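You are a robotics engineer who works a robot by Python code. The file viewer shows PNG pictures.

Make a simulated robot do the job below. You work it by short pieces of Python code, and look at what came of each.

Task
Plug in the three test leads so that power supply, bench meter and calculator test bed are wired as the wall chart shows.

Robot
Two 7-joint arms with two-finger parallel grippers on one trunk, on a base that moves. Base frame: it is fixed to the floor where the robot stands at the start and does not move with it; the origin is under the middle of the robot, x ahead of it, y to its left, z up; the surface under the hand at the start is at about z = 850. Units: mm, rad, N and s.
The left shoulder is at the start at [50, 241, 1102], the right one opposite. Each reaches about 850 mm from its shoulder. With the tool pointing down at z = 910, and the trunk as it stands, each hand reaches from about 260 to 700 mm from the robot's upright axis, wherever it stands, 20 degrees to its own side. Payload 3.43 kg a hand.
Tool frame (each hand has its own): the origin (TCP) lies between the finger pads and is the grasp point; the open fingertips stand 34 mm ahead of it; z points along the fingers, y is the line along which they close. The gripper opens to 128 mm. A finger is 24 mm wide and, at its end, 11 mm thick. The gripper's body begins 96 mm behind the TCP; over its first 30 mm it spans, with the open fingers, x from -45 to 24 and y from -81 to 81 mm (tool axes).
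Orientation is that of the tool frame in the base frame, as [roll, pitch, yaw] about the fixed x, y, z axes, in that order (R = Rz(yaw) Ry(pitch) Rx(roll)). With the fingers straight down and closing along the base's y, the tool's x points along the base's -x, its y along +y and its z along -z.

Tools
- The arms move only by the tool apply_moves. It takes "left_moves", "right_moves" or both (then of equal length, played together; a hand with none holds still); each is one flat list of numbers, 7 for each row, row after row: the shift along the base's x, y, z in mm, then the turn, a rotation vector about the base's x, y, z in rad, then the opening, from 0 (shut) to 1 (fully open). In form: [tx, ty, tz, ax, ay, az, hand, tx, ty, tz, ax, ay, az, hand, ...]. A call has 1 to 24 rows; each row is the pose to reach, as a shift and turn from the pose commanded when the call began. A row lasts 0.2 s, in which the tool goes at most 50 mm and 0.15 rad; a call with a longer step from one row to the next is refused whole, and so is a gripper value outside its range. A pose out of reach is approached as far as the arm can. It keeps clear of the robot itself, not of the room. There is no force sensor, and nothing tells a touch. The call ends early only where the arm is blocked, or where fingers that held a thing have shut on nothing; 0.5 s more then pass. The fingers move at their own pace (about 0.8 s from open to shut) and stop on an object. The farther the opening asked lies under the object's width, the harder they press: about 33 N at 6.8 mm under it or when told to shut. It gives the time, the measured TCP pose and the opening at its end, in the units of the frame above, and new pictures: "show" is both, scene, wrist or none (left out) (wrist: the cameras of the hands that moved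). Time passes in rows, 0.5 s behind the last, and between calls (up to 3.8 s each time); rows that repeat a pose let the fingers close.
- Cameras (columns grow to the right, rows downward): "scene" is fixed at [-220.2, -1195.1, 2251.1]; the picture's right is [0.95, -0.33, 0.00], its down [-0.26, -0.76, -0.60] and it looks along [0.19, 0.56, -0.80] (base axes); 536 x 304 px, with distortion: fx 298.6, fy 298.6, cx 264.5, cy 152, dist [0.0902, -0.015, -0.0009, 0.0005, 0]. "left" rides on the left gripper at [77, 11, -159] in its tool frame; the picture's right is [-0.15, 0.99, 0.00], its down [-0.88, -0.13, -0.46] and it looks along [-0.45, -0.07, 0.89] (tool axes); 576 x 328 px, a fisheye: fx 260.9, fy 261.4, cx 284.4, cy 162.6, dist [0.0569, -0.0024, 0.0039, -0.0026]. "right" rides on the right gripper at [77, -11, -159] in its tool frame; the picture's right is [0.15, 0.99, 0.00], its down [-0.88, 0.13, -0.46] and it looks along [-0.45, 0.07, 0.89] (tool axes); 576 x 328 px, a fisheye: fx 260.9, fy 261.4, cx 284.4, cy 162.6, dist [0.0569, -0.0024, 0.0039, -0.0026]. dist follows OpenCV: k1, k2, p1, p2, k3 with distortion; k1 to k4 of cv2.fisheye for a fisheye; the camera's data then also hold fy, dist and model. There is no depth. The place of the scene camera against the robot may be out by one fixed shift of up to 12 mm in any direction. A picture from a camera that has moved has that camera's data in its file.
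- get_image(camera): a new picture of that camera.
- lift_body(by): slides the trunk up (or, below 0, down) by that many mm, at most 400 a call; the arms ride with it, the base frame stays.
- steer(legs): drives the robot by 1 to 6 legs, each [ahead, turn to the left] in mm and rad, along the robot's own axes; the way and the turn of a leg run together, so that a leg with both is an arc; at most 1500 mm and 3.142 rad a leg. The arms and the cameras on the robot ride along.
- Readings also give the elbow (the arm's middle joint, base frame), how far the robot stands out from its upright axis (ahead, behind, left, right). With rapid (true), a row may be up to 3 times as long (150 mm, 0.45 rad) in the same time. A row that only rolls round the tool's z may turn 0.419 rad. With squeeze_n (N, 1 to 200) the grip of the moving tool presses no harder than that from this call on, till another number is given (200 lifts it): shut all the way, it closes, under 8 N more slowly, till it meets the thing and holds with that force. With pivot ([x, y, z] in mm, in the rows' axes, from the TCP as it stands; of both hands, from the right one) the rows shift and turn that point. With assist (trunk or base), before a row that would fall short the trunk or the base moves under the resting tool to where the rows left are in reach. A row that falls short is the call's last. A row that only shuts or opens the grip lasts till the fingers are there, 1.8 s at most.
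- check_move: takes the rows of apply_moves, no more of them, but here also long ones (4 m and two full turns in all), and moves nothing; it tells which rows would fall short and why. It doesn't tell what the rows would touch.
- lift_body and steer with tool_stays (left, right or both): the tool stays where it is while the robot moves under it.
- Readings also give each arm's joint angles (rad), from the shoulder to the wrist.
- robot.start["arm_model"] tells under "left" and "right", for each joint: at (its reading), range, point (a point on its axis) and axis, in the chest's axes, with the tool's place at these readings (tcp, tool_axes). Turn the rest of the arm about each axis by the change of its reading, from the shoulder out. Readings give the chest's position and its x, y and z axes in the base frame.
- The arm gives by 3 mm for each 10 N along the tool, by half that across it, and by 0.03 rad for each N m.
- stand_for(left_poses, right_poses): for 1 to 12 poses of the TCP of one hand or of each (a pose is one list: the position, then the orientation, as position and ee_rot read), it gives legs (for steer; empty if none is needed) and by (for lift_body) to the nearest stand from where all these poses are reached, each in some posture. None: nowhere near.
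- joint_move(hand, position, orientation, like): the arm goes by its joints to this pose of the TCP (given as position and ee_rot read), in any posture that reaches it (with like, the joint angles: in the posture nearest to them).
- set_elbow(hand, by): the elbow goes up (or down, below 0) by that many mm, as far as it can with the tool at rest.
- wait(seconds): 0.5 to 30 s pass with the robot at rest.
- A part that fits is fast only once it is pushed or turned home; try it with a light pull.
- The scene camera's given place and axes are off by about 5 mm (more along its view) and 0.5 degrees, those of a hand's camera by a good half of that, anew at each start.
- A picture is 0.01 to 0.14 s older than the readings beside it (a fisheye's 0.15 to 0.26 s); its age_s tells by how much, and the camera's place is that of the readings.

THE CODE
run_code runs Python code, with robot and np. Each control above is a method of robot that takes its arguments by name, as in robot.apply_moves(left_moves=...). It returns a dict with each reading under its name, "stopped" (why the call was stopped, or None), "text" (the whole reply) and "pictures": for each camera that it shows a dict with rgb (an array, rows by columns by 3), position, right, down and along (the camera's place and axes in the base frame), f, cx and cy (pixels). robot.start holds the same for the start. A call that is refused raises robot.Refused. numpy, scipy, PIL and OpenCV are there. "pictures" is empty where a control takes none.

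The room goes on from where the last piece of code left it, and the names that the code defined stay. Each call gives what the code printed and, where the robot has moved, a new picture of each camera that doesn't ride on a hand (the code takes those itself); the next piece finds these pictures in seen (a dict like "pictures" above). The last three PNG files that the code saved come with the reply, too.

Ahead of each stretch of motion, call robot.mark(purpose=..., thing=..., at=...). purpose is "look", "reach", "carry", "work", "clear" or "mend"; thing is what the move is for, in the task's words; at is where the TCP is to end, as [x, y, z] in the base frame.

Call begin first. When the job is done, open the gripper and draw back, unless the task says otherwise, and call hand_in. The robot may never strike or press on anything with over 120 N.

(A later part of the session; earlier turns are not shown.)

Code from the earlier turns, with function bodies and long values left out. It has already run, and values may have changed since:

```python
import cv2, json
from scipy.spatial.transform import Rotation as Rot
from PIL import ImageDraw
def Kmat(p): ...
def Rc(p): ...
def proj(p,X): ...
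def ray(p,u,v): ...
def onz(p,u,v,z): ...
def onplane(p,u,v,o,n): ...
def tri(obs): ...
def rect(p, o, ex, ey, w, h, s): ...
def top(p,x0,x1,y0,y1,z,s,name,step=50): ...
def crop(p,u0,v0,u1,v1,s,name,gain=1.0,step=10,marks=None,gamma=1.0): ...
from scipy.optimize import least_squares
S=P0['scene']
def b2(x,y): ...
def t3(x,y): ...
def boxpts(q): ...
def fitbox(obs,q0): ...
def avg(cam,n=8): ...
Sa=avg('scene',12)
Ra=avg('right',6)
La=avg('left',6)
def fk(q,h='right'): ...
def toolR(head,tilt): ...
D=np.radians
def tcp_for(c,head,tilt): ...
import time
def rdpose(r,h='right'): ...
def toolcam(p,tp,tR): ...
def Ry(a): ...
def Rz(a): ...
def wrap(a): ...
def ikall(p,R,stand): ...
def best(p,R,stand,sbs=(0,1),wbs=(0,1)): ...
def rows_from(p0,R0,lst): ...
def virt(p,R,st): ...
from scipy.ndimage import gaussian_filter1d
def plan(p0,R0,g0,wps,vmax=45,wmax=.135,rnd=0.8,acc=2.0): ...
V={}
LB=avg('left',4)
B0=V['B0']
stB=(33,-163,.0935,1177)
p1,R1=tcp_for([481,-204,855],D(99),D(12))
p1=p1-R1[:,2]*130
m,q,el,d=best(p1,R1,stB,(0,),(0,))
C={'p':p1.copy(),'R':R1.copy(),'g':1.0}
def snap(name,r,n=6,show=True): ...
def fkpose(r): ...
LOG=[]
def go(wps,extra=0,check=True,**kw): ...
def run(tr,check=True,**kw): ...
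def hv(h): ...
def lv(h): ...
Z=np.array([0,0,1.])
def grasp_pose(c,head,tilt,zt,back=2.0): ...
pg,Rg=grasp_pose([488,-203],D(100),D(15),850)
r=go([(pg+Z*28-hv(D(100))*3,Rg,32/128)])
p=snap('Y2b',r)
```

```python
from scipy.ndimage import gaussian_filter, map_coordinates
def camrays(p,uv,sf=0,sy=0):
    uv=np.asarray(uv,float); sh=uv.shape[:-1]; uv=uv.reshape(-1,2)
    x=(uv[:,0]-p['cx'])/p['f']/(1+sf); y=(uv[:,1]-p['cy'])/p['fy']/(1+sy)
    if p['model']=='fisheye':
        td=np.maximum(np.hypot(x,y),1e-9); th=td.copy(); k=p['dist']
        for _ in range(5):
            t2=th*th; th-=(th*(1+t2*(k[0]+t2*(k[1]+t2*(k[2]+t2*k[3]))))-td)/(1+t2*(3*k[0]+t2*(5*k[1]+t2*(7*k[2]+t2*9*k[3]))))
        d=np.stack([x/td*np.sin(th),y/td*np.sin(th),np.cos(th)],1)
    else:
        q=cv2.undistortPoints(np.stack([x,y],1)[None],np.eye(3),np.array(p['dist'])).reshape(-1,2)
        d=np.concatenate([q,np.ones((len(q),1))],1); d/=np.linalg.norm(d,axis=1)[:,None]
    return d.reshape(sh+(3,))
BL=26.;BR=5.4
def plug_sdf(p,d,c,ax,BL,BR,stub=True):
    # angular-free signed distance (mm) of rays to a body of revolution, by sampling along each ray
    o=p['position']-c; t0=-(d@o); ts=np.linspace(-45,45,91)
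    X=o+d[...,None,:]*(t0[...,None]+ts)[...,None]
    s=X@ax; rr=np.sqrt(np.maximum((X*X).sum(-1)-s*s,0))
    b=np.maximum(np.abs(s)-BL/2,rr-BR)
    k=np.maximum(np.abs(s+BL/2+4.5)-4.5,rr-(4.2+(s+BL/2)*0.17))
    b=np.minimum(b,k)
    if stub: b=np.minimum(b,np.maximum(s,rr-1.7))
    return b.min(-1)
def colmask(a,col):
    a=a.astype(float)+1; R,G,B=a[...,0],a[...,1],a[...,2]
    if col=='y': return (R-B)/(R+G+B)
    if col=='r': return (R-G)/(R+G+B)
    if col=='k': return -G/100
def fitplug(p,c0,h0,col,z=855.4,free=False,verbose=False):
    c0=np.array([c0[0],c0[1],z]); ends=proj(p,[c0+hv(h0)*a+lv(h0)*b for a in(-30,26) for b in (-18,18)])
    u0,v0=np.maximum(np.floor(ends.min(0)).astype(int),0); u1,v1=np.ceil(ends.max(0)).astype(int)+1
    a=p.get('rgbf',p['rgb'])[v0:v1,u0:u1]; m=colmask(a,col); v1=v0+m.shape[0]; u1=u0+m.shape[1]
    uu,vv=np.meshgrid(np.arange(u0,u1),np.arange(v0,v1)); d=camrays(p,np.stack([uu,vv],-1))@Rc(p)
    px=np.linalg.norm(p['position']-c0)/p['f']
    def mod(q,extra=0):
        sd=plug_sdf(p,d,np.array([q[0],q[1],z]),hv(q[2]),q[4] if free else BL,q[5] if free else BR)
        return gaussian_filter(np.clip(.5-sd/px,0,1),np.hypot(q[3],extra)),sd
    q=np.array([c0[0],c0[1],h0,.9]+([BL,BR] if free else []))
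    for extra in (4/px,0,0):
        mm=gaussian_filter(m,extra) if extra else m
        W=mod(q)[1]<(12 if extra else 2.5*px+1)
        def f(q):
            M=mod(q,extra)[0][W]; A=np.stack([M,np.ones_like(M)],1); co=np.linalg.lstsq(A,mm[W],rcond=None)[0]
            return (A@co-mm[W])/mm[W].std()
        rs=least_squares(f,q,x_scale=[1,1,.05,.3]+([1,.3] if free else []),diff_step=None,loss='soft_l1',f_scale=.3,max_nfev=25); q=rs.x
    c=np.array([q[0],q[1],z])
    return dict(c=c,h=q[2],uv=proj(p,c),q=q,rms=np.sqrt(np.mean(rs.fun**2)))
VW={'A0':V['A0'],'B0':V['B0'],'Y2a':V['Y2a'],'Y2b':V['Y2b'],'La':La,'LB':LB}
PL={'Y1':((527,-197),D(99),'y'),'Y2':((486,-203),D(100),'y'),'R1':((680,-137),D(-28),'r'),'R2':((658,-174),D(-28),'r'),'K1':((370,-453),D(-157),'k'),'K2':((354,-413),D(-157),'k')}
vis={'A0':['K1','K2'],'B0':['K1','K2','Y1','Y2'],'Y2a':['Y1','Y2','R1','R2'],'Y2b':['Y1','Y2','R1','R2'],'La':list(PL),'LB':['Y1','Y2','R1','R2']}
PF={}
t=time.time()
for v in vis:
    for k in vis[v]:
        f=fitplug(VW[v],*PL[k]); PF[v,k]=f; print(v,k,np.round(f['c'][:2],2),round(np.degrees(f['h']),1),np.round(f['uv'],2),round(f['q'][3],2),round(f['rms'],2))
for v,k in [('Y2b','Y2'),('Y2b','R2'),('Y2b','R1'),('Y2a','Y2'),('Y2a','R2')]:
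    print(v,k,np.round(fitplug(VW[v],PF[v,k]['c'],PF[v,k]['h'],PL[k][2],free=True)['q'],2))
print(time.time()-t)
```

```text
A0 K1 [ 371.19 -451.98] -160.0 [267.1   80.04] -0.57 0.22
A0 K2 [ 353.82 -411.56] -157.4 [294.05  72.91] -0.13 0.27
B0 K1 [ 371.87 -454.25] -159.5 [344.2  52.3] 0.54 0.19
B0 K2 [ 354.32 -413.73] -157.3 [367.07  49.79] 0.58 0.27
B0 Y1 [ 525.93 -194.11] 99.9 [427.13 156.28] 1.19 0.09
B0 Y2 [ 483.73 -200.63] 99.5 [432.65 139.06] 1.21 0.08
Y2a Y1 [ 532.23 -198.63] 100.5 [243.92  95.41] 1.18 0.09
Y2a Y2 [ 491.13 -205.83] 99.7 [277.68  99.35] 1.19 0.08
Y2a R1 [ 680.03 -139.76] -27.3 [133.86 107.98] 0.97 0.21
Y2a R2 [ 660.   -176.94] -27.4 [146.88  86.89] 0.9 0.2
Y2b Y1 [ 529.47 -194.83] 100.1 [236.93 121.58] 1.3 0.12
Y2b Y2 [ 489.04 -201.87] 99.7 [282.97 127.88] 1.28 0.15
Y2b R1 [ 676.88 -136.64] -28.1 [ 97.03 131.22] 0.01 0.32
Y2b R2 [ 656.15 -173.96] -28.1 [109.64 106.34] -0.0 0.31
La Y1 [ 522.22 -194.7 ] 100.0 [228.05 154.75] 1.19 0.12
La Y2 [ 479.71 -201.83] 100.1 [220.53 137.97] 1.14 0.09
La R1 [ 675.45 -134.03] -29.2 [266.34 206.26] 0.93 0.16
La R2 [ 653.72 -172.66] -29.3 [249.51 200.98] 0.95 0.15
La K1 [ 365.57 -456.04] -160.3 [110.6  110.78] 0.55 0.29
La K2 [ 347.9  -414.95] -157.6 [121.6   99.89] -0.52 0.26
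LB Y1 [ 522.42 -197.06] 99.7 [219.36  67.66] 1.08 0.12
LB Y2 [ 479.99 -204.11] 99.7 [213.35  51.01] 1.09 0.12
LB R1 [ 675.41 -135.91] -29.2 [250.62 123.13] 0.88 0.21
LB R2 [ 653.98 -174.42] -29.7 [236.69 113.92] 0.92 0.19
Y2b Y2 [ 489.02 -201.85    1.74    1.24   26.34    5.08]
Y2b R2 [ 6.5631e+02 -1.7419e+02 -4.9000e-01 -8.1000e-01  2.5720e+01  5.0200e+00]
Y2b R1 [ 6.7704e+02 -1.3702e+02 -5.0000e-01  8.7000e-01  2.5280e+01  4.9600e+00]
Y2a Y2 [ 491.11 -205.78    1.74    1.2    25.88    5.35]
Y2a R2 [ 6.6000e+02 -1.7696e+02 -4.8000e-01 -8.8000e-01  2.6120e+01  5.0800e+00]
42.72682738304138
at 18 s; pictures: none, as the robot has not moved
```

```python
BR=5.15
def plug_sdf(p,d,c,ax,BL,BR,stub=True):
    o=p['position']-c; da=d@ax; oa=o@ax
    t0=(-(d@o)+da*oa)/(1-da*da); ts=np.linspace(-9,9,25)
    X=o+d[...,None,:]*(t0[...,None]+ts)[...,None]
    s=X@ax; rr=np.sqrt(np.maximum((X*X).sum(-1)-s*s,0))
    b=np.maximum(np.abs(s)-BL/2,rr-BR)
    k=np.maximum(np.abs(s+BL/2+4.5)-4.5,rr-(4.1+(s+BL/2)*0.17))
    b=np.minimum(b,k)
    if stub: b=np.minimum(b,np.maximum(s,rr-1.7))
    return b.min(-1)
def fitplug(p,c0,h0,col,z=855.2):
    c0=np.array([c0[0],c0[1],z]); ends=proj(p,[c0+hv(h0)*a+lv(h0)*b for a in(-30,26) for b in (-18,18)])
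    u0,v0=np.maximum(np.floor(ends.min(0)).astype(int),0); u1,v1=np.ceil(ends.max(0)).astype(int)+1
    a=p.get('rgbf',p['rgb'])[v0:v1,u0:u1]; m=colmask(a,col); v1=v0+m.shape[0]; u1=u0+m.shape[1]
    uu,vv=np.meshgrid(np.arange(u0,u1),np.arange(v0,v1)); d=camrays(p,np.stack([uu,vv],-1))@Rc(p)
    px=np.linalg.norm(p['position']-c0)/p['f']; bl={'y':1.2,'r':.9,'k':.55}[col]
    def mod(q,extra=0):
        sd=plug_sdf(p,d,c0+[q[0],q[1],0],hv(h0+q[2]),BL,BR)
        return gaussian_filter(np.clip(.5-sd/px,0,1),np.hypot(bl,extra)),sd
    q=np.zeros(3)
    for extra in (3/px,0,0):
        mm=gaussian_filter(m,extra) if extra else m
        W=mod(q)[1]<(9 if extra else 2.5*px+1)
        def f(q):
            M=mod(q,extra)[0][W]; A=np.stack([M,np.ones_like(M)],1); co=np.linalg.lstsq(A,mm[W],rcond=None)[0]
            return (A@co-mm[W])/mm[W].std()
        def J(q): return np.stack([(f(q+e)-f(q-e))/(2*e.sum()) for e in np.diag([.05,.05,.003])],1)
        rs=least_squares(f,q,J,x_scale=[1,1,.05],loss='soft_l1',f_scale=.3,max_nfev=15); q=rs.x
    c=c0+[q[0],q[1],0]
    return dict(c=c,h=h0+q[2],uv=proj(p,c),rms=np.sqrt(np.mean(rs.fun**2)))
for (v,k),f in list(PF.items()): PF[v,k]=fitplug(VW[v],f['c'],f['h'],PL[k][2])

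# ---------- bundle adjustment
def orth(M):
    U,_,Vt=np.linalg.svd(M); return U@Vt
M0p=np.array([77,-11.5,-157.]); M0R=orth(np.array([[.1475,.9891,0],[-.8797,.1312,-.457],[-.452,.0674,.8894]]))  # rows: right,down,along in tool
def tcp_prior(p):
    r=p['r']; a,aR=rdpose(r); b,bR=fkpose(r); cR=orth(Rc(p)).T@M0R; c=p['position']-cR@M0p
    R=orth(aR+bR+2*cR)
    # compare at the camera's place
    pos=[a,b,c]; w=[1,1,.7]
    if 'cmd' in p and not p.get('contact'): pos.append(p['cmd'][0]); w.append(1.2)
    return np.average(pos,0,w),R
PAR={}; PRI={}   # name-> value ; name->(mean,sigma)
def addpar(n,v,s=None):
    PAR[n]=np.array(v,float); PRI[n]=(np.array(v,float),np.full(len(v),1e3) if s is None else np.array(s,float))
VT={}
def addview(n,p,kind='right',s=(.5,.0008)):
    VW[n]=p; VT[n]=(kind,)+(tcp_prior(p) if kind=='right' else (p['position'],orth(Rc(p))))
    addpar('v'+n,np.zeros(6),[s[0]]*3+[s[1]*1e3]*3)
def rv(w): return cv2.Rodrigues(np.asarray(w,float)*1e-3)[0]
addpar('right',np.zeros(8),[3,3,3,8,8,8,4,1.5]); addpar('left',np.zeros(8),[3,3,3,8,8,8,4,1.5]); addpar('scene',np.zeros(8),[10,10,12,12,12,12,4,1.5])
def viewtcp(n,Q=None):
    Q=Q or PAR; kind,p0_,R0_=VT[n]; d=Q['v'+n]; return p0_+d[:3],rv(d[3:])@R0_
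def mkcam(p,pos,R,m):
    q=dict(p); q['position']=pos; q['right'],q['down'],q['along']=R
    q['f']=p['f']*(1+m[6]*1e-3); q['fy']=p['fy']*(1+(m[6]+m[7])*1e-3); return q
def camat(p,tp,tR,Q=None):
    m=(Q or PAR)['right']; return mkcam(p,tp+tR@(M0p+m[:3]),rv(m[3:6])@M0R@tR.T,m)
def cam(n,Q=None):
    Q=Q or PAR
    if n=='tool': return camat(V['A0'],np.zeros(3),np.eye(3),Q)
    kind,p0_,R0_=VT[n]
    if kind=='right': return camat(VW[n],*viewtcp(n,Q),Q)
    d=Q['v'+n]; m=Q[kind]
    return mkcam(VW[n],p0_+d[:3]+R0_.T@m[:3],rv(m[3:6]+d[3:])@R0_,m)
for n in ['A0','B0','Y2a','Y2b']: addview(n,V[n],s=(1.2,.0012) if n=='A0' else (.5,.0008))
addview('La',La,'left',(1.5,.0012)); addview('LB',LB,'left',(1,.001)); addview('S',Sa,'scene')
addpar('zt',[850.],[4]); addpar('fing',[11.3,0,34],[1,1,.4]); addpar('edge',[350,-.165])
OBS={}  # key -> (view, deps, kind, func, uv, sigma)
def obs_plug(v,k,uv,s=.25): OBS[v,k]=(v,[k,'zt'],'pt',lambda Q:np.array([[Q[k][0],Q[k][1],Q['zt'][0]+BR]]),np.array([uv]),s)
for k in PL: addpar(k,PL[k][0])
for (v,k),f in PF.items(): obs_plug(v,k,f['uv'],.6 if (v,k)==('Y2b','Y1') else .25)
def obs_fing(sx,y,uv): OBS['fing',sx,y]=('tool',['fing'],'pt',lambda Q:np.array([[Q['fing'][1]+sx*Q['fing'][0],y,Q['fing'][2]]]),np.array([uv]),.35)
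obs_fing(1,-64,(204.5,111.6));obs_fing(-1,-64,(204.4,138.6));obs_fing(1,64,(362.9,133.8));obs_fing(-1,64,(356.3,158.7));obs_fing(1,-16.3,(263.9,118.2));obs_fing(1,16.3,(306.2,124.9))
def ores(o,Q,cams=None):
    v,deps,kind,fn,uv,s=o; c=cams[v] if cams else cam(v,Q)
    if kind=='pt': return ((proj(c,fn(Q))-uv)/s).ravel()
    A,B=fn(Q); n=np.cross(A-c['position'],B-c['position']); n/=np.linalg.norm(n)
    return (camrays(c,uv)@Rc(c))@n*c['f']/s
def odeps(o): return list(o[1])+(['right'] if o[0]=='tool' else ['v'+o[0],VT[o[0]][0]])
COV={}
def solve(it=6,verbose=True):
    names=list(PAR); off={}; n=0
    for k in names: off[k]=n; n+=len(PAR[k])
    for _ in range(it):
        Hh=np.zeros((n,n)); g=np.zeros(n)
        for k in names:
            sl=np.arange(off[k],off[k]+len(PAR[k])); Hh[sl,sl]+=1/PRI[k][1]**2; g[sl]+=(PAR[k]-PRI[k][0])/PRI[k][1]**2
        for key,o in OBS.items():
            c0={o[0]:cam(o[0])}; r0=ores(o,PAR,c0); Jc=[]; idx=[]
            for k in odeps(o):
                for j in range(len(PAR[k])):
                    PAR[k][j]+=1e-4; Jc.append((ores(o,PAR,c0 if k in o[1] else None)-r0)/1e-4); PAR[k][j]-=1e-4; idx.append(off[k]+j)
            Jc=np.array(Jc).T; w=1/(1+(r0/2)**2)
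            Hh[np.ix_(idx,idx)]+=Jc.T@(Jc*w[:,None]); g[idx]+=Jc.T@(w*r0)
        dx=-np.linalg.solve(Hh,g)
        for k in names: PAR[k]+=dx[off[k]:off[k]+len(PAR[k])]
    COV['C']=np.linalg.inv(Hh); COV['off']=off
def rep(*ks):
    for k in ks or PAR:
        o=COV['off'][k]; print(k,np.round(PAR[k],3).tolist(),'+-',np.round(np.sqrt(np.diag(COV['C'])[o:o+len(PAR[k])]),2).tolist())
def represid(th=0,view=None):
    for key,o in OBS.items():
        if view and o[0]!=view: continue
        r=ores(o,PAR)*o[5]
        if np.abs(r).max()>th: print(key,np.round(r,2) if o[2]=='pt' else np.round([r[0],r.mean(),r[-1]],2))
solve(10); rep(); represid(.3)
```

```text
right [0.306, 2.935, -2.93, 5.903, 8.084, 1.426, 0.009, 0.476] +- [1.23, 0.6, 0.95, 3.26, 2.67, 1.89, 3.37, 1.46]
left [3.444, 2.229, 3.673, 2.706, -1.898, 2.797, 3.31, 0.679] +- [2.18, 2.43, 2.35, 3.76, 3.89, 2.89, 3.3, 1.46]
scene [0.0, 0.0, 0.0, 0.0, 0.0, 0.0, 0.0, 0.0] +- [10.0, 10.0, 12.0, 12.0, 12.0, 12.0, 4.0, 1.5]
vA0 [-0.202, -1.036, -0.047, -0.274, 0.051, 0.027] +- [0.69, 0.66, 1.18, 1.17, 1.17, 1.2]
vB0 [-0.24, 0.214, -0.085, 0.035, 0.265, 0.023] +- [0.47, 0.47, 0.49, 0.78, 0.79, 0.78]
vY2a [-0.663, 1.029, 0.389, 0.49, 0.186, 0.323] +- [0.39, 0.42, 0.46, 0.79, 0.78, 0.77]
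vY2b [0.805, -1.086, -0.135, -0.143, -0.324, -0.15] +- [0.38, 0.42, 0.45, 0.8, 0.78, 0.77]
vLa [0.883, -1.021, 0.382, 0.153, 0.518, 0.542] +- [1.09, 1.07, 1.3, 1.12, 1.12, 1.15]
vLB [0.139, 0.546, -0.679, -0.064, -0.389, -0.333] +- [0.9, 0.92, 0.92, 0.96, 0.95, 0.98]
vS [0.0, 0.0, 0.0, 0.0, 0.0, 0.0] +- [0.5, 0.5, 0.5, 0.8, 0.8, 0.8]
zt [847.872] +- [1.39]
fing [11.543, 1.096, 33.904] +- [0.15, 0.75, 0.39]
edge [350.0, -0.165] +- [1000.0, 1000.0]
Y1 [529.896, -192.135] +- [0.51, 0.93]
Y2 [487.729, -199.224] +- [0.45, 0.88]
R1 [682.581, -131.421] +- [1.19, 1.22]
R2 [661.151, -170.073] +- [1.02, 1.11]
K1 [374.582, -453.832] +- [0.8, 0.75]
K2 [356.824, -412.93] +- [0.78, 0.76]
('Y2b', 'Y1') [-0.36 -0.49]
('Y2b', 'R2') [-0.39 -0.  ]
('fing', 1, -64) [ 0.36 -0.15]
('fing', -1, -64) [-0.19 -0.32]
('fing', -1, 64) [-0.4   0.28]
('fing', 1, -16.3) [0.55 0.69]
('fing', 1, 16.3) [-0.45 -0.15]
at 18 s; pictures: none, as the robot has not moved
```

```python
addpar('PS',[304,-639,-.169,135,197,144,0]); addpar('MT',[527,-822,-.132,198,196,103,0]); addpar('TB',[620,-603,.048,137,194,73,0])
def bp(Q,b,i,j,k):
    x,y,a,w,d,h,z0=Q[b]; return np.array([x,y,Q['zt'][0]])+hv(a)*d*i+lv(a)*w*j/2+Z*(h*k+z0*(1-k))
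def obs_corner(v,b,ijk,uv,s=.7): OBS[v,b,ijk]=(v,[b,'zt'],'pt',lambda Q:bp(Q,b,*ijk)[None],np.array([uv]),s)
for v,ijk,uv in [('S',(0,1,1),b2(160,326)),('S',(0,-1,1),b2(238,556)),('S',(1,1,1),b2(514,283)),('S',(1,-1,1),b2(611,505)),('S',(0,-1,0),b2(185,678)),('S',(1,-1,0),b2(528,632)),('S',(0,1,0),b2(118,455)),
 ('A0',(0,1,1),t3(474,121)),('A0',(0,-1,1),t3(196,73)),('A0',(0,1,0),t3(597,116)),('A0',(1,-1,1),t3(198,488)),
 ('La',(0,1,0),t3(213,302)),('La',(0,1,1),t3(83,361)),('La',(1,1,1),t3(166,599)),('La',(1,1,0),t3(270,511)),
 ('B0',(1,1,1),t3(716,382)),('B0',(1,-1,1),t3(459,283)),('LB',(1,1,1),t3(243,241)),('LB',(1,1,0),t3(353,167)),('LB',(0,-1,1),t3(114,48))]: obs_corner(v,'PS',ijk,uv)
for v,ijk,uv in [('S',(0,1,1),b2(655,480)),('S',(0,-1,1),b2(838,840)),('S',(1,1,1),b2(1008,419)),('S',(1,-1,1),b2(1216,768)),('S',(0,-1,0),b2(770,915)),('S',(1,-1,0),b2(1130,848)),('S',(0,1,0),b2(597,565)),('B0',(0,1,1),t3(523,367)),('B0',(0,-1,1),t3(238,272)),('B0',(1,-1,1),t3(238,537)),('LB',(1,1,1),t3(305,371)),('La',(1,1,1),t3(226,768))]: obs_corner(v,'MT',ijk,uv)
for v,ijk,uv in [('S',(0,1,1),b2(582,208)),('S',(0,-1,1),b2(728,398)),('S',(1,1,1),b2(868,107)),('S',(1,-1,1),b2(1020,290)),('S',(0,-1,0),b2(690,462)),('S',(0,1,0),b2(547,270)),('B0',(0,1,0),t3(820,474)),('B0',(0,-1,0),t3(630,444)),('B0',(0,1,1),t3(818,521)),('B0',(0,-1,1),t3(601,489)),('LB',(0,1,0),t3(427,257)),('LB',(1,1,0),t3(493,397))]: obs_corner(v,'TB',ijk,uv)
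solve(5)
def hitbox(o,X,lo,hi):
    d=X-o; d=np.where(np.abs(d)<1e-9,1e-9,d); t1=(lo-o)/d; t2=(hi-o)/d
    tn=np.minimum(t1,t2).max(1); tf=np.maximum(t1,t2).min(1); return (tn<tf)&(tn<1)&(tf>0)
def hidden(v,X,skip=None,mg=3):
    c=cam(v); o=c['position']; hid=np.zeros(len(X),bool); uv=proj(c,X)
    hh,ww=c['rgb'].shape[:2]
    hid|=(uv[:,0]<4)|(uv[:,0]>ww-5)|(uv[:,1]<4)|(uv[:,1]>hh-5)|(np.hypot(uv[:,0]-284,uv[:,1]-163)>295)
    for b in ['PS','MT','TB']:
        if b==skip: continue
        x,y,a,w,d,h,z0=PAR[b]; O=np.array([x,y,PAR['zt'][0]]); Rb=Rz(a)
        hid|=hitbox((o-O)@Rb,(X-O)@Rb,np.array([-5,-w/2-5,0]),np.array([d+5,w/2+5,h+5]))
    if VT[v][0]=='right':
        tp,tR=viewtcp(v); g=VW[v]['r']['right_width']/2; ot=(o-tp)@tR; Xt=(X-tp)@tR
        for lo,hi in [([-12,g,-100],[13,g+13,34]),([-12,g,-100],[14,g+23,5]),([-12,-g-13,-100],[13,-g,34]),([-12,-g-23,-100],[14,-g,5]),([-200,-95,-130],[23,95,-87])]:
            hid|=hitbox(ot,Xt,np.array(lo)-mg,np.array(hi)+mg)
        hid|=uv[:,1]>np.interp(uv[:,0],[0,60,110,250,370,470,520,576],[328,205,186,207,219,225,328,328])
    return hid
def sample_edge(v,A,B,skip=None,rng=2.0,t0=.06,t1=.94,step=3,minc=3):
    c=cam(v); img=VW[v].get('rgbf',VW[v]['rgb']).astype(float)@[.3,.59,.11]
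    n=int(np.linalg.norm(B-A)/step); tt=np.linspace(t0,t1,max(n,4)); X=A+tt[:,None]*(B-A); X=X[~hidden(v,X,skip)]
    if len(X)<4: return None
    uv=proj(c,X); tg=proj(c,X+(B-A)*1e-3)-uv; tg/=np.linalg.norm(tg,axis=1)[:,None]; nr=tg[:,::-1]*[1,-1]
    s=np.arange(-rng-2,rng+2.01,.1); out=[]
    pts=uv[:,None,None]+nr[:,None,None]*s[None,:,None,None]+tg[:,None,None]*np.array([-1,0,1.])[None,None,:,None]
    pr=map_coordinates(img,[pts[...,1],pts[...,0]],order=3,mode='nearest').mean(2)
    gr=gaussian_filter1d(pr,5,axis=1,order=1)*10; gr=gr[:,20:-20]; s=s[20:-20]
    sg=np.sign(np.median(gr[np.arange(len(gr)),np.abs(gr).argmax(1)])); gr=gr*sg
    i=gr.argmax(1); ok=(i>0)&(i<len(s)-1)&(gr.max(1)>minc)
    if ok.sum()<4: return None
    k=np.arange(len(X))[ok]; off=s[i][ok]
    f=least_squares(lambda q:q[0]+q[1]*k/len(X)-off,[np.median(off),0],loss='cauchy',f_scale=.2)
    good=np.abs(f.fun)<.4
    if good.sum()<max(4,.5*len(X)): return None
    kk=k[good]; sel=kk[[len(kk)//8,len(kk)//2,len(kk)-1-len(kk)//8]]
    return uv[sel]+nr[sel]*(f.x[0]+f.x[1]*sel/len(X))[:,None]
def box_edges(v,b,s=.35,rng=2.0,only_sil=True):
    o=cam(v)['position']; x,y,a,w,d,h,z0=PAR[b]; ol=(o-[x,y,PAR['zt'][0]])@Rz(a)
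    fv={('i',0):ol[0]<0,('i',1):ol[0]>d,('j',-1):ol[1]<-w/2,('j',1):ol[1]>w/2,('k',1):True,('k',0):False}
    E=[((i,-1,k),(i,1,k),('i',i),('k',k)) for i in (0,1) for k in (0,1)]+[((0,j,k),(1,j,k),('j',j),('k',k)) for j in (-1,1) for k in (0,1)]+[((i,j,0),(i,j,1),('i',i),('j',j)) for i in (0,1) for j in (-1,1)]
    n=0
    for e0_,e1_,f1,f2 in E:
        OBS.pop((v,b,e0_,e1_),None)
        if not(fv[f1] or fv[f2]) or (only_sil and fv[f1] and fv[f2]): continue
        uv=sample_edge(v,bp(PAR,b,*e0_),bp(PAR,b,*e1_),b,rng)
        if uv is not None:
            OBS[v,b,e0_,e1_]=(v,[b,'zt'],'ln',(lambda Q,e0_=e0_,e1_=e1_:(bp(Q,b,*e0_),bp(Q,b,*e1_))),uv,s); n+=1
    return n
def tedge(Q,a=-1000,b=380): return tuple(np.array([Q['edge'][0],0,Q['zt'][0]])+lv(Q['edge'][1])*t for t in (a,b))
def table_edge(v,rng=5):
    uv=sample_edge(v,*tedge(PAR),rng=rng,step=8,t0=0,t1=1)
    if uv is not None: OBS[v,'edge']=(v,['edge','zt'],'ln',tedge,uv,.4)
    return uv is not None
for it in range(2):
    for v in ['A0','B0','S']: print(v,[box_edges(v,b) for b in ['PS','MT','TB']])
    print([table_edge(v) for v in ['A0','B0','Y2a','Y2b']])
    solve(4)
rep(); represid(.6)
def overlay(v,name,box=(0,0,576,328),s=3,gamma=.8,extra=()):
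    c=cam(v); u0,v0,u1,v1=box; im=crop(VW[v],*box,s,None,step=20 if s<6 else 5,gamma=gamma); d=ImageDraw.Draw(im)
    f=lambda uv:[((a-u0+.5)*s,(b-v0+.5)*s) for a,b in uv]
    for o in OBS.values():
        if o[0]==v:
            for x,y in f(o[4]): d.ellipse([x-2,y-2,x+2,y+2],fill=(255,0,255))
    for X in extra:
        pts=f(proj(c,np.atleast_2d(X)))
        if len(pts)>1: d.line(pts,fill=(0,255,255))
        else: x,y=pts[0]; d.ellipse([x-2,y-2,x+2,y+2],fill=(0,255,255))
    im.save(name)
overlay('B0','a.png')
```

```text
A0 [3, 2, 0]
B0 [5, 3, 5]
S [6, 5, 6]
[True, True, False, False]
A0 [3, 2, 0]
B0 [5, 3, 5]
S [6, 6, 6]
[True, True, False, False]
right [-1.117, 2.511, -3.458, 1.542, 5.751, 0.247, 1.356, 0.685] +- [0.98, 0.46, 0.83, 2.23, 2.02, 1.69, 2.71, 1.36]
left [4.564, 1.97, 4.126, 2.547, -0.549, 2.473, 2.923, 0.672] +- [1.95, 1.92, 2.19, 2.86, 3.39, 2.22, 3.11, 1.4]
scene [-2.143, 1.058, 4.931, -2.093, 0.202, 16.225, 1.025, 0.604] +- [6.29, 6.69, 7.03, 4.41, 4.18, 3.6, 3.69, 1.45]
vA0 [-0.107, -0.862, -0.539, -0.2, 0.271, 0.43] +- [0.63, 0.61, 0.81, 1.1, 1.13, 0.91]
vB0 [-0.129, 0.11, -0.051, 0.091, 0.306, -0.229] +- [0.45, 0.46, 0.47, 0.76, 0.78, 0.71]
vY2a [-0.682, 1.218, 0.504, 0.589, 0.164, 0.351] +- [0.39, 0.4, 0.45, 0.79, 0.78, 0.77]
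vY2b [0.703, -1.24, -0.161, -0.158, -0.327, -0.171] +- [0.37, 0.4, 0.43, 0.8, 0.78, 0.77]
vLa [0.878, -0.949, 0.159, 0.184, 0.514, 0.2] +- [1.07, 1.05, 1.23, 1.12, 1.1, 1.1]
vLB [0.134, 0.648, -0.678, -0.088, -0.365, -0.1] +- [0.89, 0.9, 0.91, 0.95, 0.94, 0.94]
vS [-0.004, 0.005, -0.008, -0.009, 0.001, 0.072] +- [0.5, 0.5, 0.5, 0.8, 0.8, 0.8]
zt [847.584] +- [1.28]
fing [11.51, 0.492, 33.893] +- [0.14, 0.67, 0.39]
edge [359.249, -0.164] +- [1.13, 0.0]
Y1 [529.595, -191.694] +- [0.47, 0.89]
Y2 [487.428, -198.704] +- [0.42, 0.83]
R1 [682.064, -131.18] +- [1.0, 1.18]
R2 [660.761, -169.692] +- [0.89, 1.06]
K1 [374.144, -453.222] +- [0.68, 0.64]
K2 [356.417, -412.319] +- [0.67, 0.66]
PS [306.455, -638.109, -0.165, 137.788, 197.553, 149.938, 2.302] +- [0.95, 0.77, 0.0, 0.65, 0.81, 1.18, 1.44]
MT [529.934, -814.733, -0.118, 201.337, 197.765, 109.528, 11.887] +- [1.27, 1.45, 0.0, 1.25, 1.27, 1.54, 2.3]
TB [623.418, -602.598, 0.07, 139.365, 195.079, 74.469, 2.31] +- [1.35, 0.88, 0.01, 0.77, 1.82, 2.05, 1.99]
('fing', 1, -16.3) [0.59 0.7 ]
('A0', 'PS', (0, 1, 1)) [0.32 1.04]
('A0', 'PS', (0, 1, 0)) [ 0.78 -0.53]
('La', 'PS', (0, 1, 0)) [ 0.02 -0.93]
('La', 'PS', (0, 1, 1)) [-0.56 -0.79]
('B0', 'PS', (1, 1, 1)) [-0.4   0.87]
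('B0', 'PS', (1, -1, 1)) [-0.59  1.19]
('S', 'MT', (1, -1, 1)) [1.02 0.8 ]
('B0', 'MT', (1, -1, 1)) [0.66 0.08]
('S', 'TB', (1, 1, 1)) [-0.9  -0.08]
('B0', 'TB', (0, 1, 1)) [-0.64  0.75]
('S', 'MT', (0, -1, 0), (0, 1, 0)) [-0.86 -0.84 -0.82]
('S', 'MT', (0, 1, 0), (0, 1, 1)) [-1.34 -1.36 -1.37]
at 18 s; pictures: a.png
```

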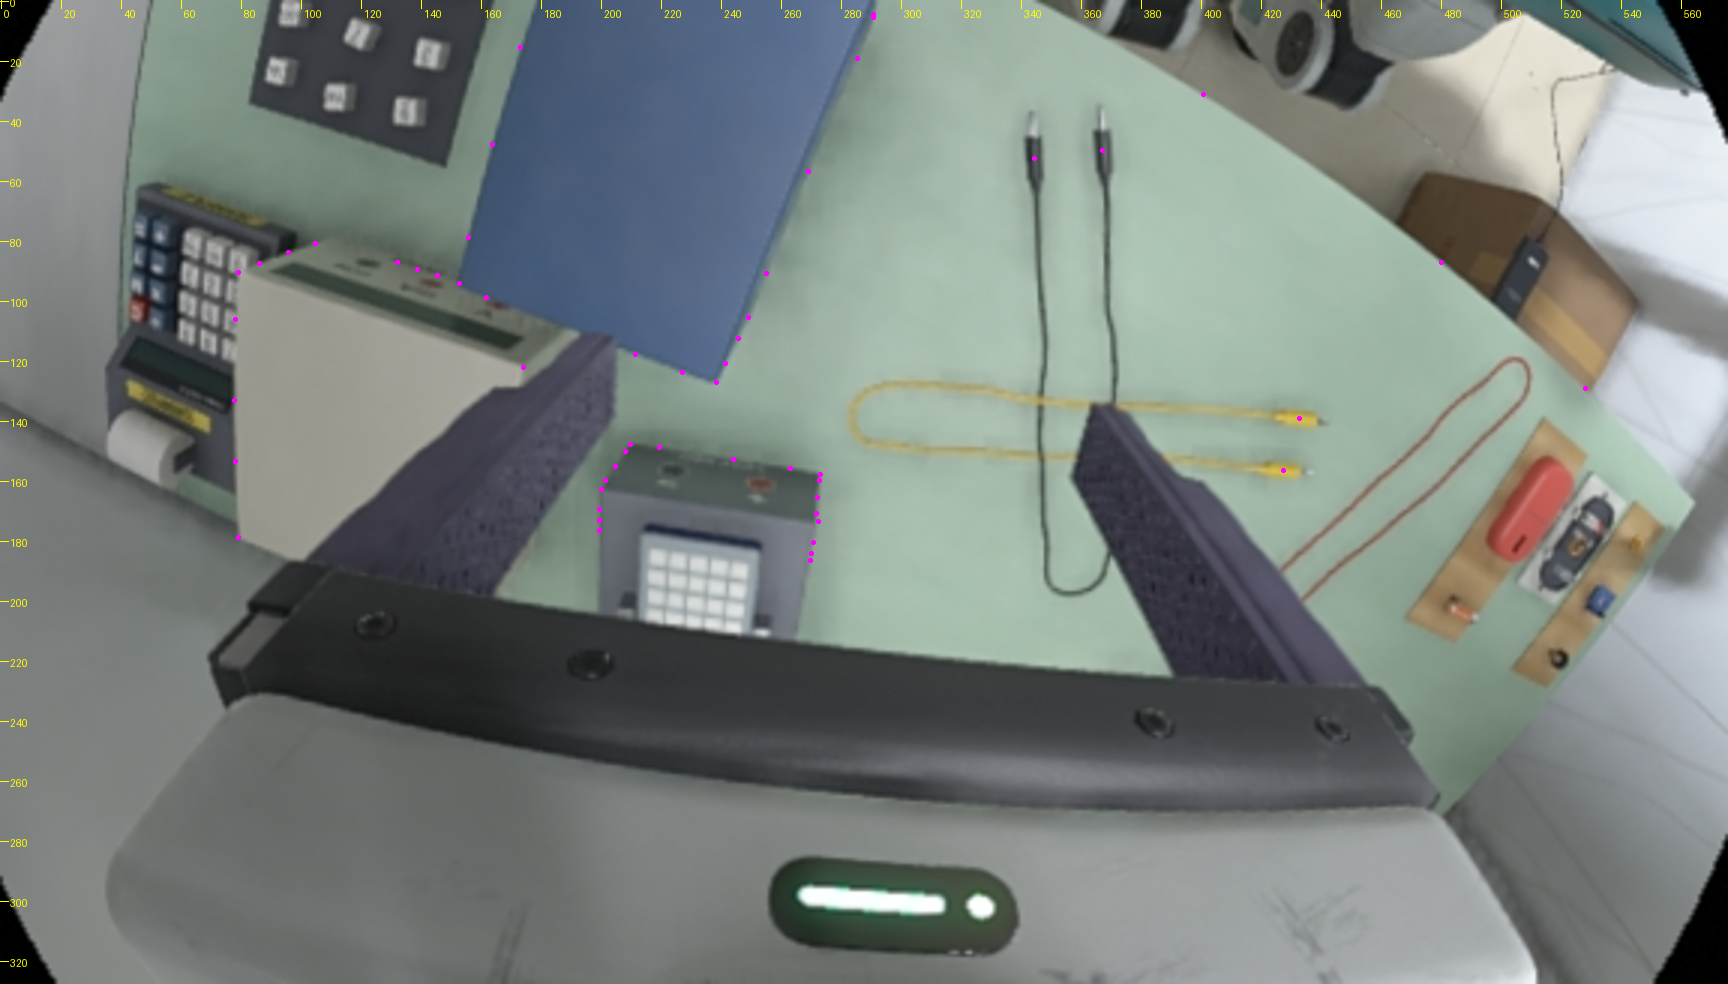

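```python
for b in ['PS','MT','TB']: PRI[b][0][6]=1.5; PRI[b][1][6]=1.5
for k in [k for k in OBS if k[1]=='MT' and len(k)==4 and k[2][2]==0 and k[3][2]==0]: OBS.pop(k)
solve(3); rep('zt','Y2','MT')
def voff(n): return viewtcp(n)[0]-VW[n]['cmd'][0]
print(voff('Y2b'))
c=onz(cam('Y2b'),*PF['Y2b','Y2']['uv'],848.5+BR)-voff('Y2b'); print(c)
pg,Rg=grasp_pose(c,D(100),D(15),848.7)
r=go([(pg+Z*8,Rg,32/128),(pg,Rg,32/128,.4)],vmax=25)
p=snap('Y2c',r)
crop(p,215,75,345,175,10,'b.png',step=5)
def addplugs(n,ks,verbose=True):
    for k in ks:
        f=fitplug(cam(n),PAR[k],PL[k][1],PL[k][2],PAR['zt'][0]+BR); PF[n,k]=f; obs_plug(n,k,f['uv'])
        if verbose: print(n,k,np.round(f['c'],2),round(np.degrees(f['h']),1),np.round(f['uv'],2),round(f['rms'],2))
addview('Y2c',p,s=(1.5,.002)); addplugs('Y2c',['Y2','R1','R2']); solve(3); rep('zt','Y2','vY2b','vY2c'); print(voff('Y2b'),voff('Y2c'))
```

```text
zt [847.577] +- [1.28]
Y2 [487.416, -198.666] +- [0.41, 0.82]
MT [529.985, -814.572, -0.12, 200.607, 197.76, 109.196, 2.389] +- [1.24, 1.43, 0.0, 1.29, 1.28, 1.32, 1.41]
[ 0.86695108 -1.78076737 -0.26266652]
[ 486.76895394 -197.1992224   853.91266652]
4 rows; stopped: None []
Y2c cmd [ 488.64 -207.83  884.65] read-cmd [0.56 0.43 1.75] fk-cmd [-0.23  0.2   1.43] w 32.6
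  rot read [-0.0009  0.0004  0.0034] fk [ 0.0005 -0.0015  0.0027]
  cam in cmd tool [  76.37  -11.72 -160.28] [1.490e-01 9.889e-01 9.000e-04] [-0.45    0.067   0.8906] in read [  77.31  -10.63 -158.63]
  q [1.677, 0.6, -1.909, 1.761, 1.752, -1.056, -0.571] el [386.2, -530.9, 1197.8] chest [33.2, -163.5, 1177.2] stopped None
Y2c Y2 [ 486.52 -196.94  852.73] 99.6 [283.13 137.93] 0.26
Y2c R1 [ 682.49 -128.42  852.73] -28.4 [ 79.66 140.22] 0.23
Y2c R2 [ 660.64 -167.43  852.73] -28.5 [ 90.84 113.68] 0.22
zt [847.732] +- [1.24]
Y2 [487.383, -198.707] +- [0.4, 0.81]
vY2b [0.648, -1.147, -0.077, -0.115, -0.381, -0.104] +- [0.37, 0.39, 0.42, 0.8, 0.77, 0.76]
vY2c [0.691, -1.035, -0.862, -0.387, 0.636, -0.681] +- [0.42, 0.53, 0.64, 1.96, 1.77, 1.58]
[ 0.81660571 -1.71203742 -0.1980531 ] [ 0.84535731 -0.96070139  0.50356566]
at 19 s; pictures: scene, a.png, b.png
```

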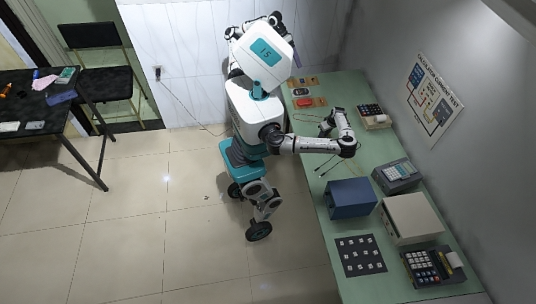

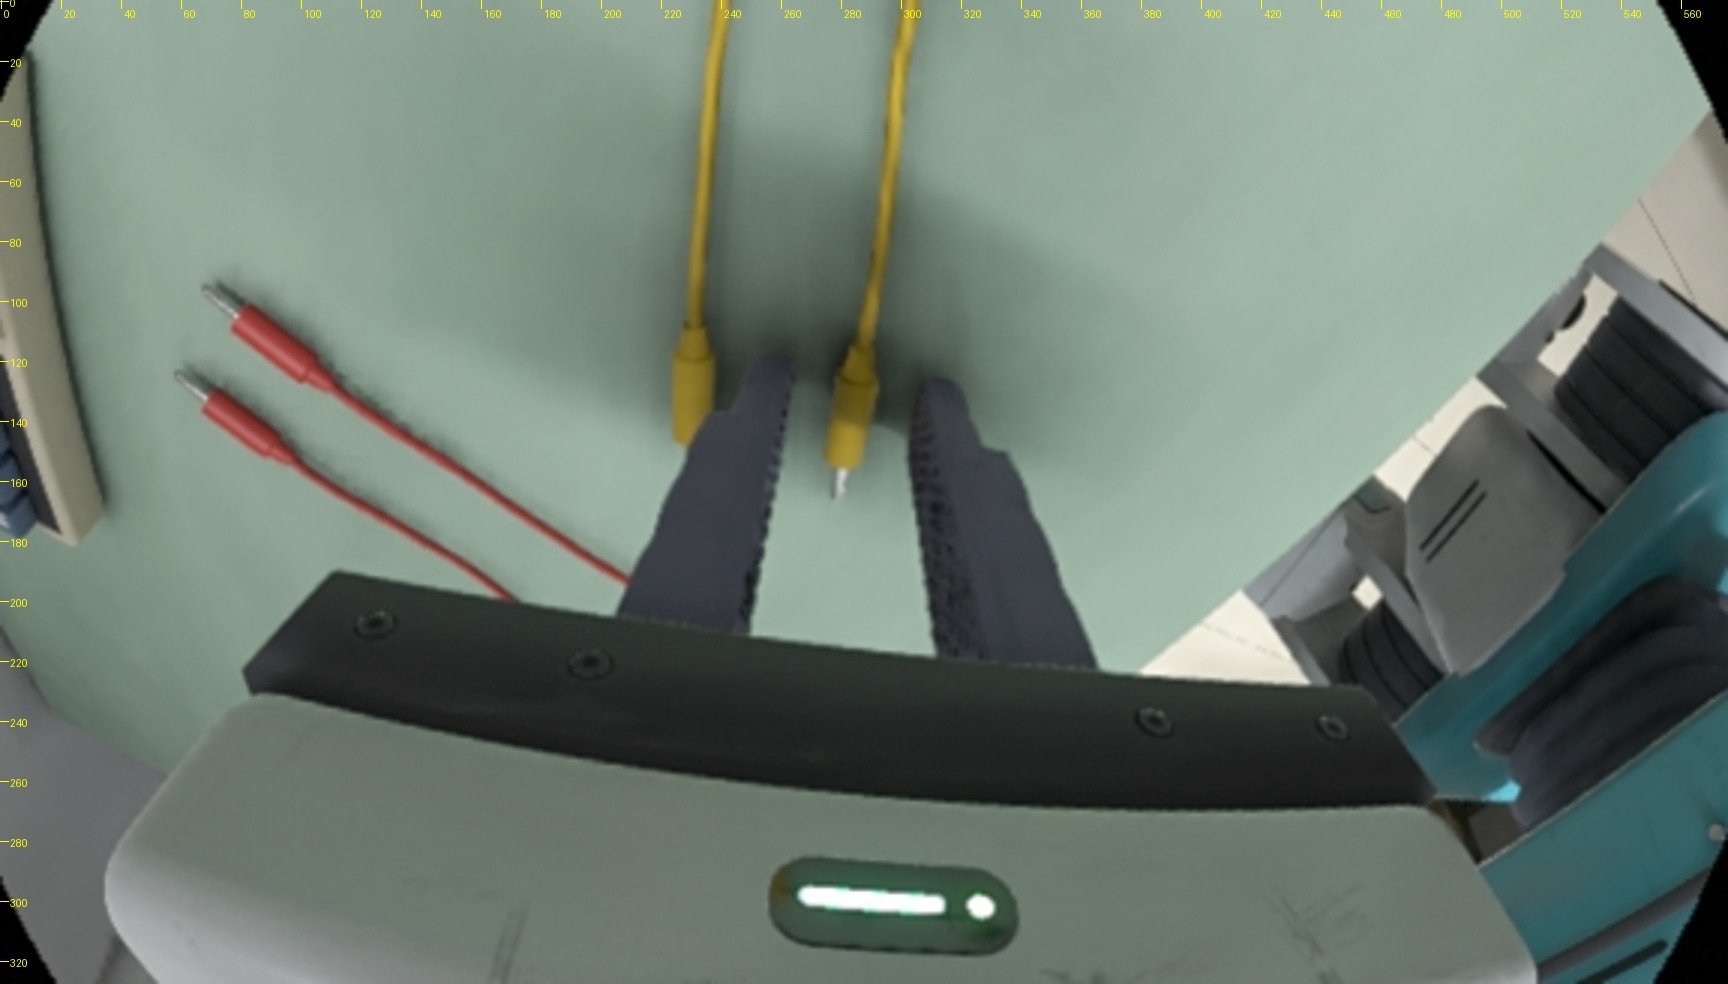

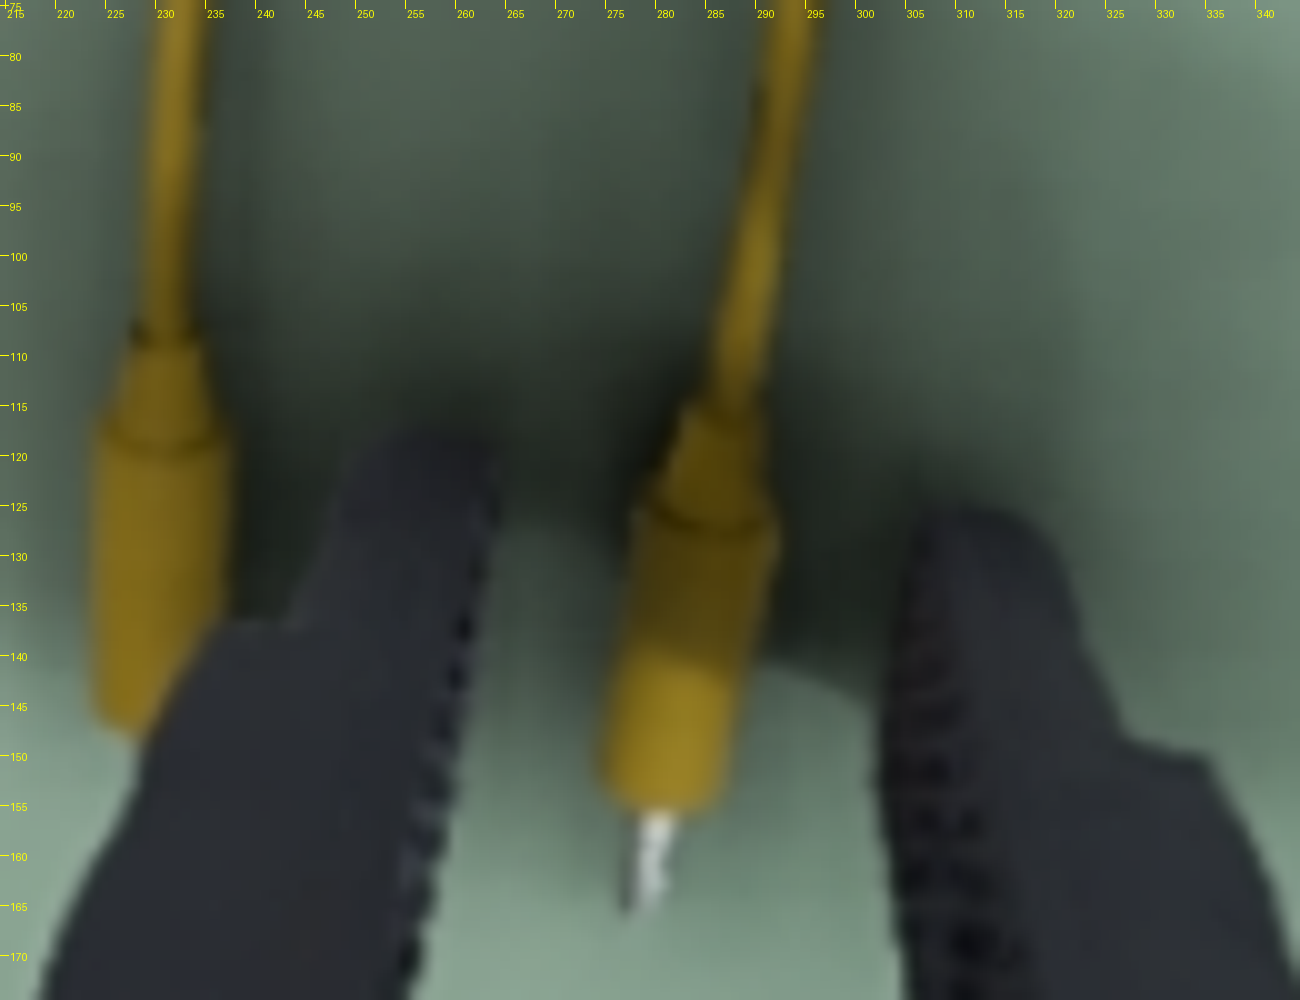

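```python
V['Y2c']['contact']=True
r=run([(C['p']+Z*.4,C['R'],0.0)])
p=snap('Y2d',r,show=False); p['contact']=True
crop(p,255,100,315,180,14,'b.png',step=5,gamma=.7)
crop(V['Y2c'],255,100,315,180,14,'a.png',step=5,gamma=.7)
```

```text
1 rows; stopped: None []
Y2d cmd [ 488.64 -207.83  885.05] read-cmd [0.16 0.33 1.25] fk-cmd [-1.14  0.11  0.77] w 9.6
  rot read [-0.0009  0.0004  0.0034] fk [-0.0013  0.0004  0.0029]
  cam in cmd tool [  76.42  -11.43 -159.88] [1.482e-01 9.889e-01 1.000e-04] [-0.4499  0.0672  0.8906] in read [  77.2   -10.74 -158.7 ]
  q [1.677, 0.6, -1.909, 1.763, 1.752, -1.058, -0.569] el [386.2, -530.9, 1197.8] chest [33.3, -163.4, 1177.1] stopped None
at 20 s; pictures: scene, b.png, a.png
```

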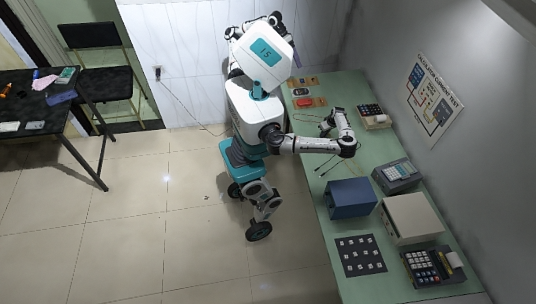

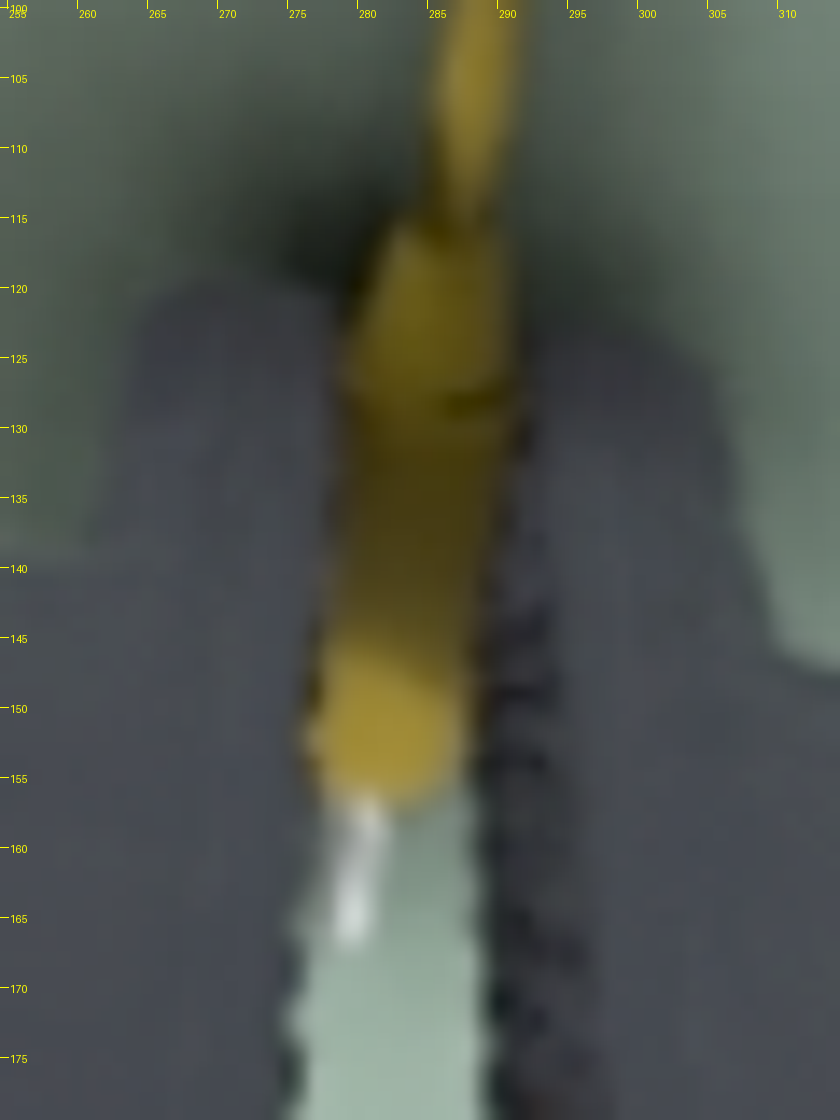

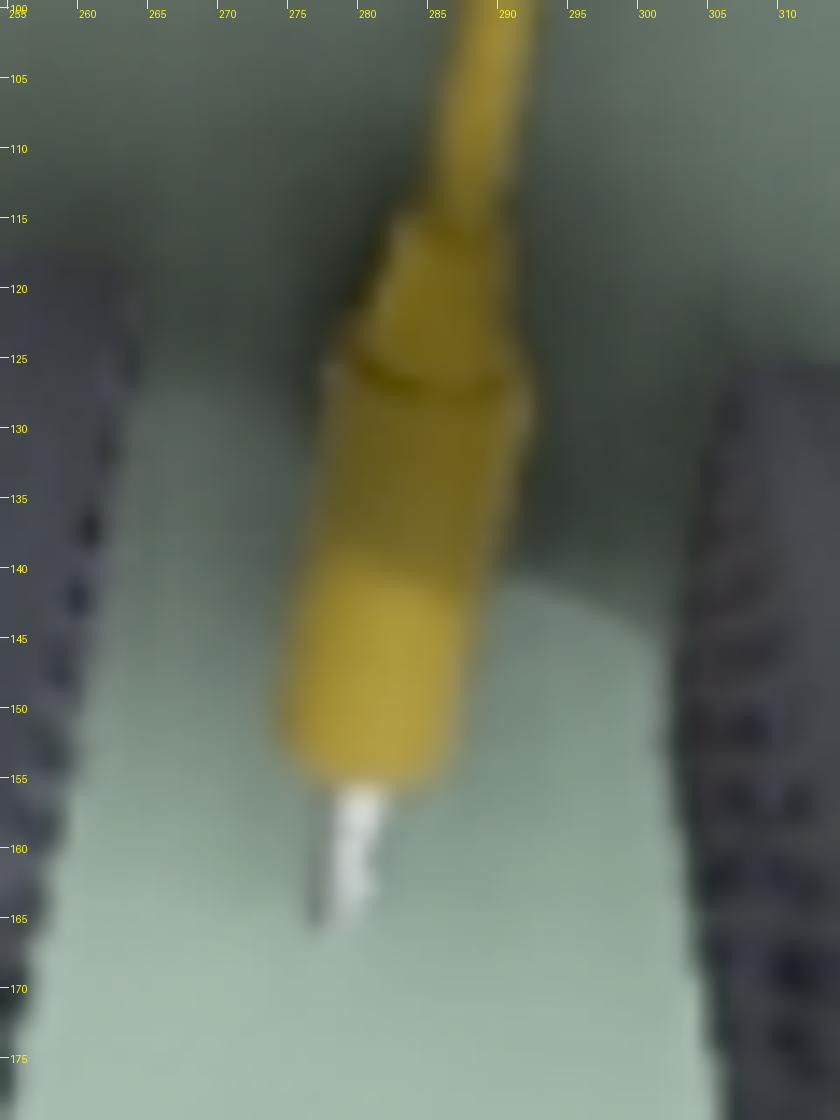

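```python
def shift(a,b,box):
    u0,v0,u1,v1=box; A=(a['rgbf'][v0:v1,u0:u1]@[.3,.59,.11]).astype(np.float32); B=(b['rgbf']@[.3,.59,.11]).astype(np.float32)
    W=np.float32([[1,0,u0],[0,1,v0]]); cc,W=cv2.findTransformECC(A,B,W,cv2.MOTION_TRANSLATION,(3,100,1e-6),None,1); return np.round(W[:,2]-[u0,v0],2),round(cc,3)
for box in [(55,90,120,160),(220,60,245,125),(470,130,540,220)]: print(shift(V['Y2c'],V['Y2d'],box))
TILT=D(15)
def plugpose(c,head,tilt=None,ct=None):
    tilt=TILT if tilt is None else tilt
    R=toolR(head,tilt); return np.array(c,float)-R@(CT if ct is None else ct),R
CT=np.array([-3.,0,32.5])
robot.mark(purpose='carry',thing='yellow test lead, first plug, to the bench meter COM jack',at=[500,-863,916])
wps=[plugpose([492,-212,895],D(97))+(0,.7),plugpose([545,-400,965],D(50))+(0,),plugpose([562,-580,990],D(12))+(0,),plugpose([553,-730,992],D(-5))+(0,),plugpose([497,-820,985],-.12)+(0,)]
r=go(wps,vmax=42)
p=snap('M1',r)
crop(p,190,60,380,190,8,'b.png',step=10,gamma=.8)
LB2=avg('left',3); crop(LB2,20,0,320,170,5,'c.png',step=20,gamma=.8)
```

```text
(array([-1.08,  0.57]), 0.994)
(array([-0.78, -0.28]), 0.946)
(array([0.69, 0.3 ]), 0.998)
21 rows; stopped: None []
M1 cmd [ 485.77 -818.65 1015.62] read-cmd [ 0.33  1.35 -0.32] fk-cmd [ 0.64 -0.16 -0.96] w 9.5
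  rot read [-0.0004  0.0019  0.0033] fk [0.0004 0.0021 0.0043]
  cam in cmd tool [  76.46   -9.95 -157.44] [ 0.1509  0.9886 -0.0015] [-0.4504  0.0702  0.8901] in read [  76.86  -11.02 -157.65]
  q [1.991, 1.58, -1.756, 1.196, 1.527, -1.532, -0.18] el [151.3, -705.6, 1181.4] chest [33.7, -163.5, 1176.7] stopped None
at 26 s; pictures: scene, a.png, b.png, c.png
```

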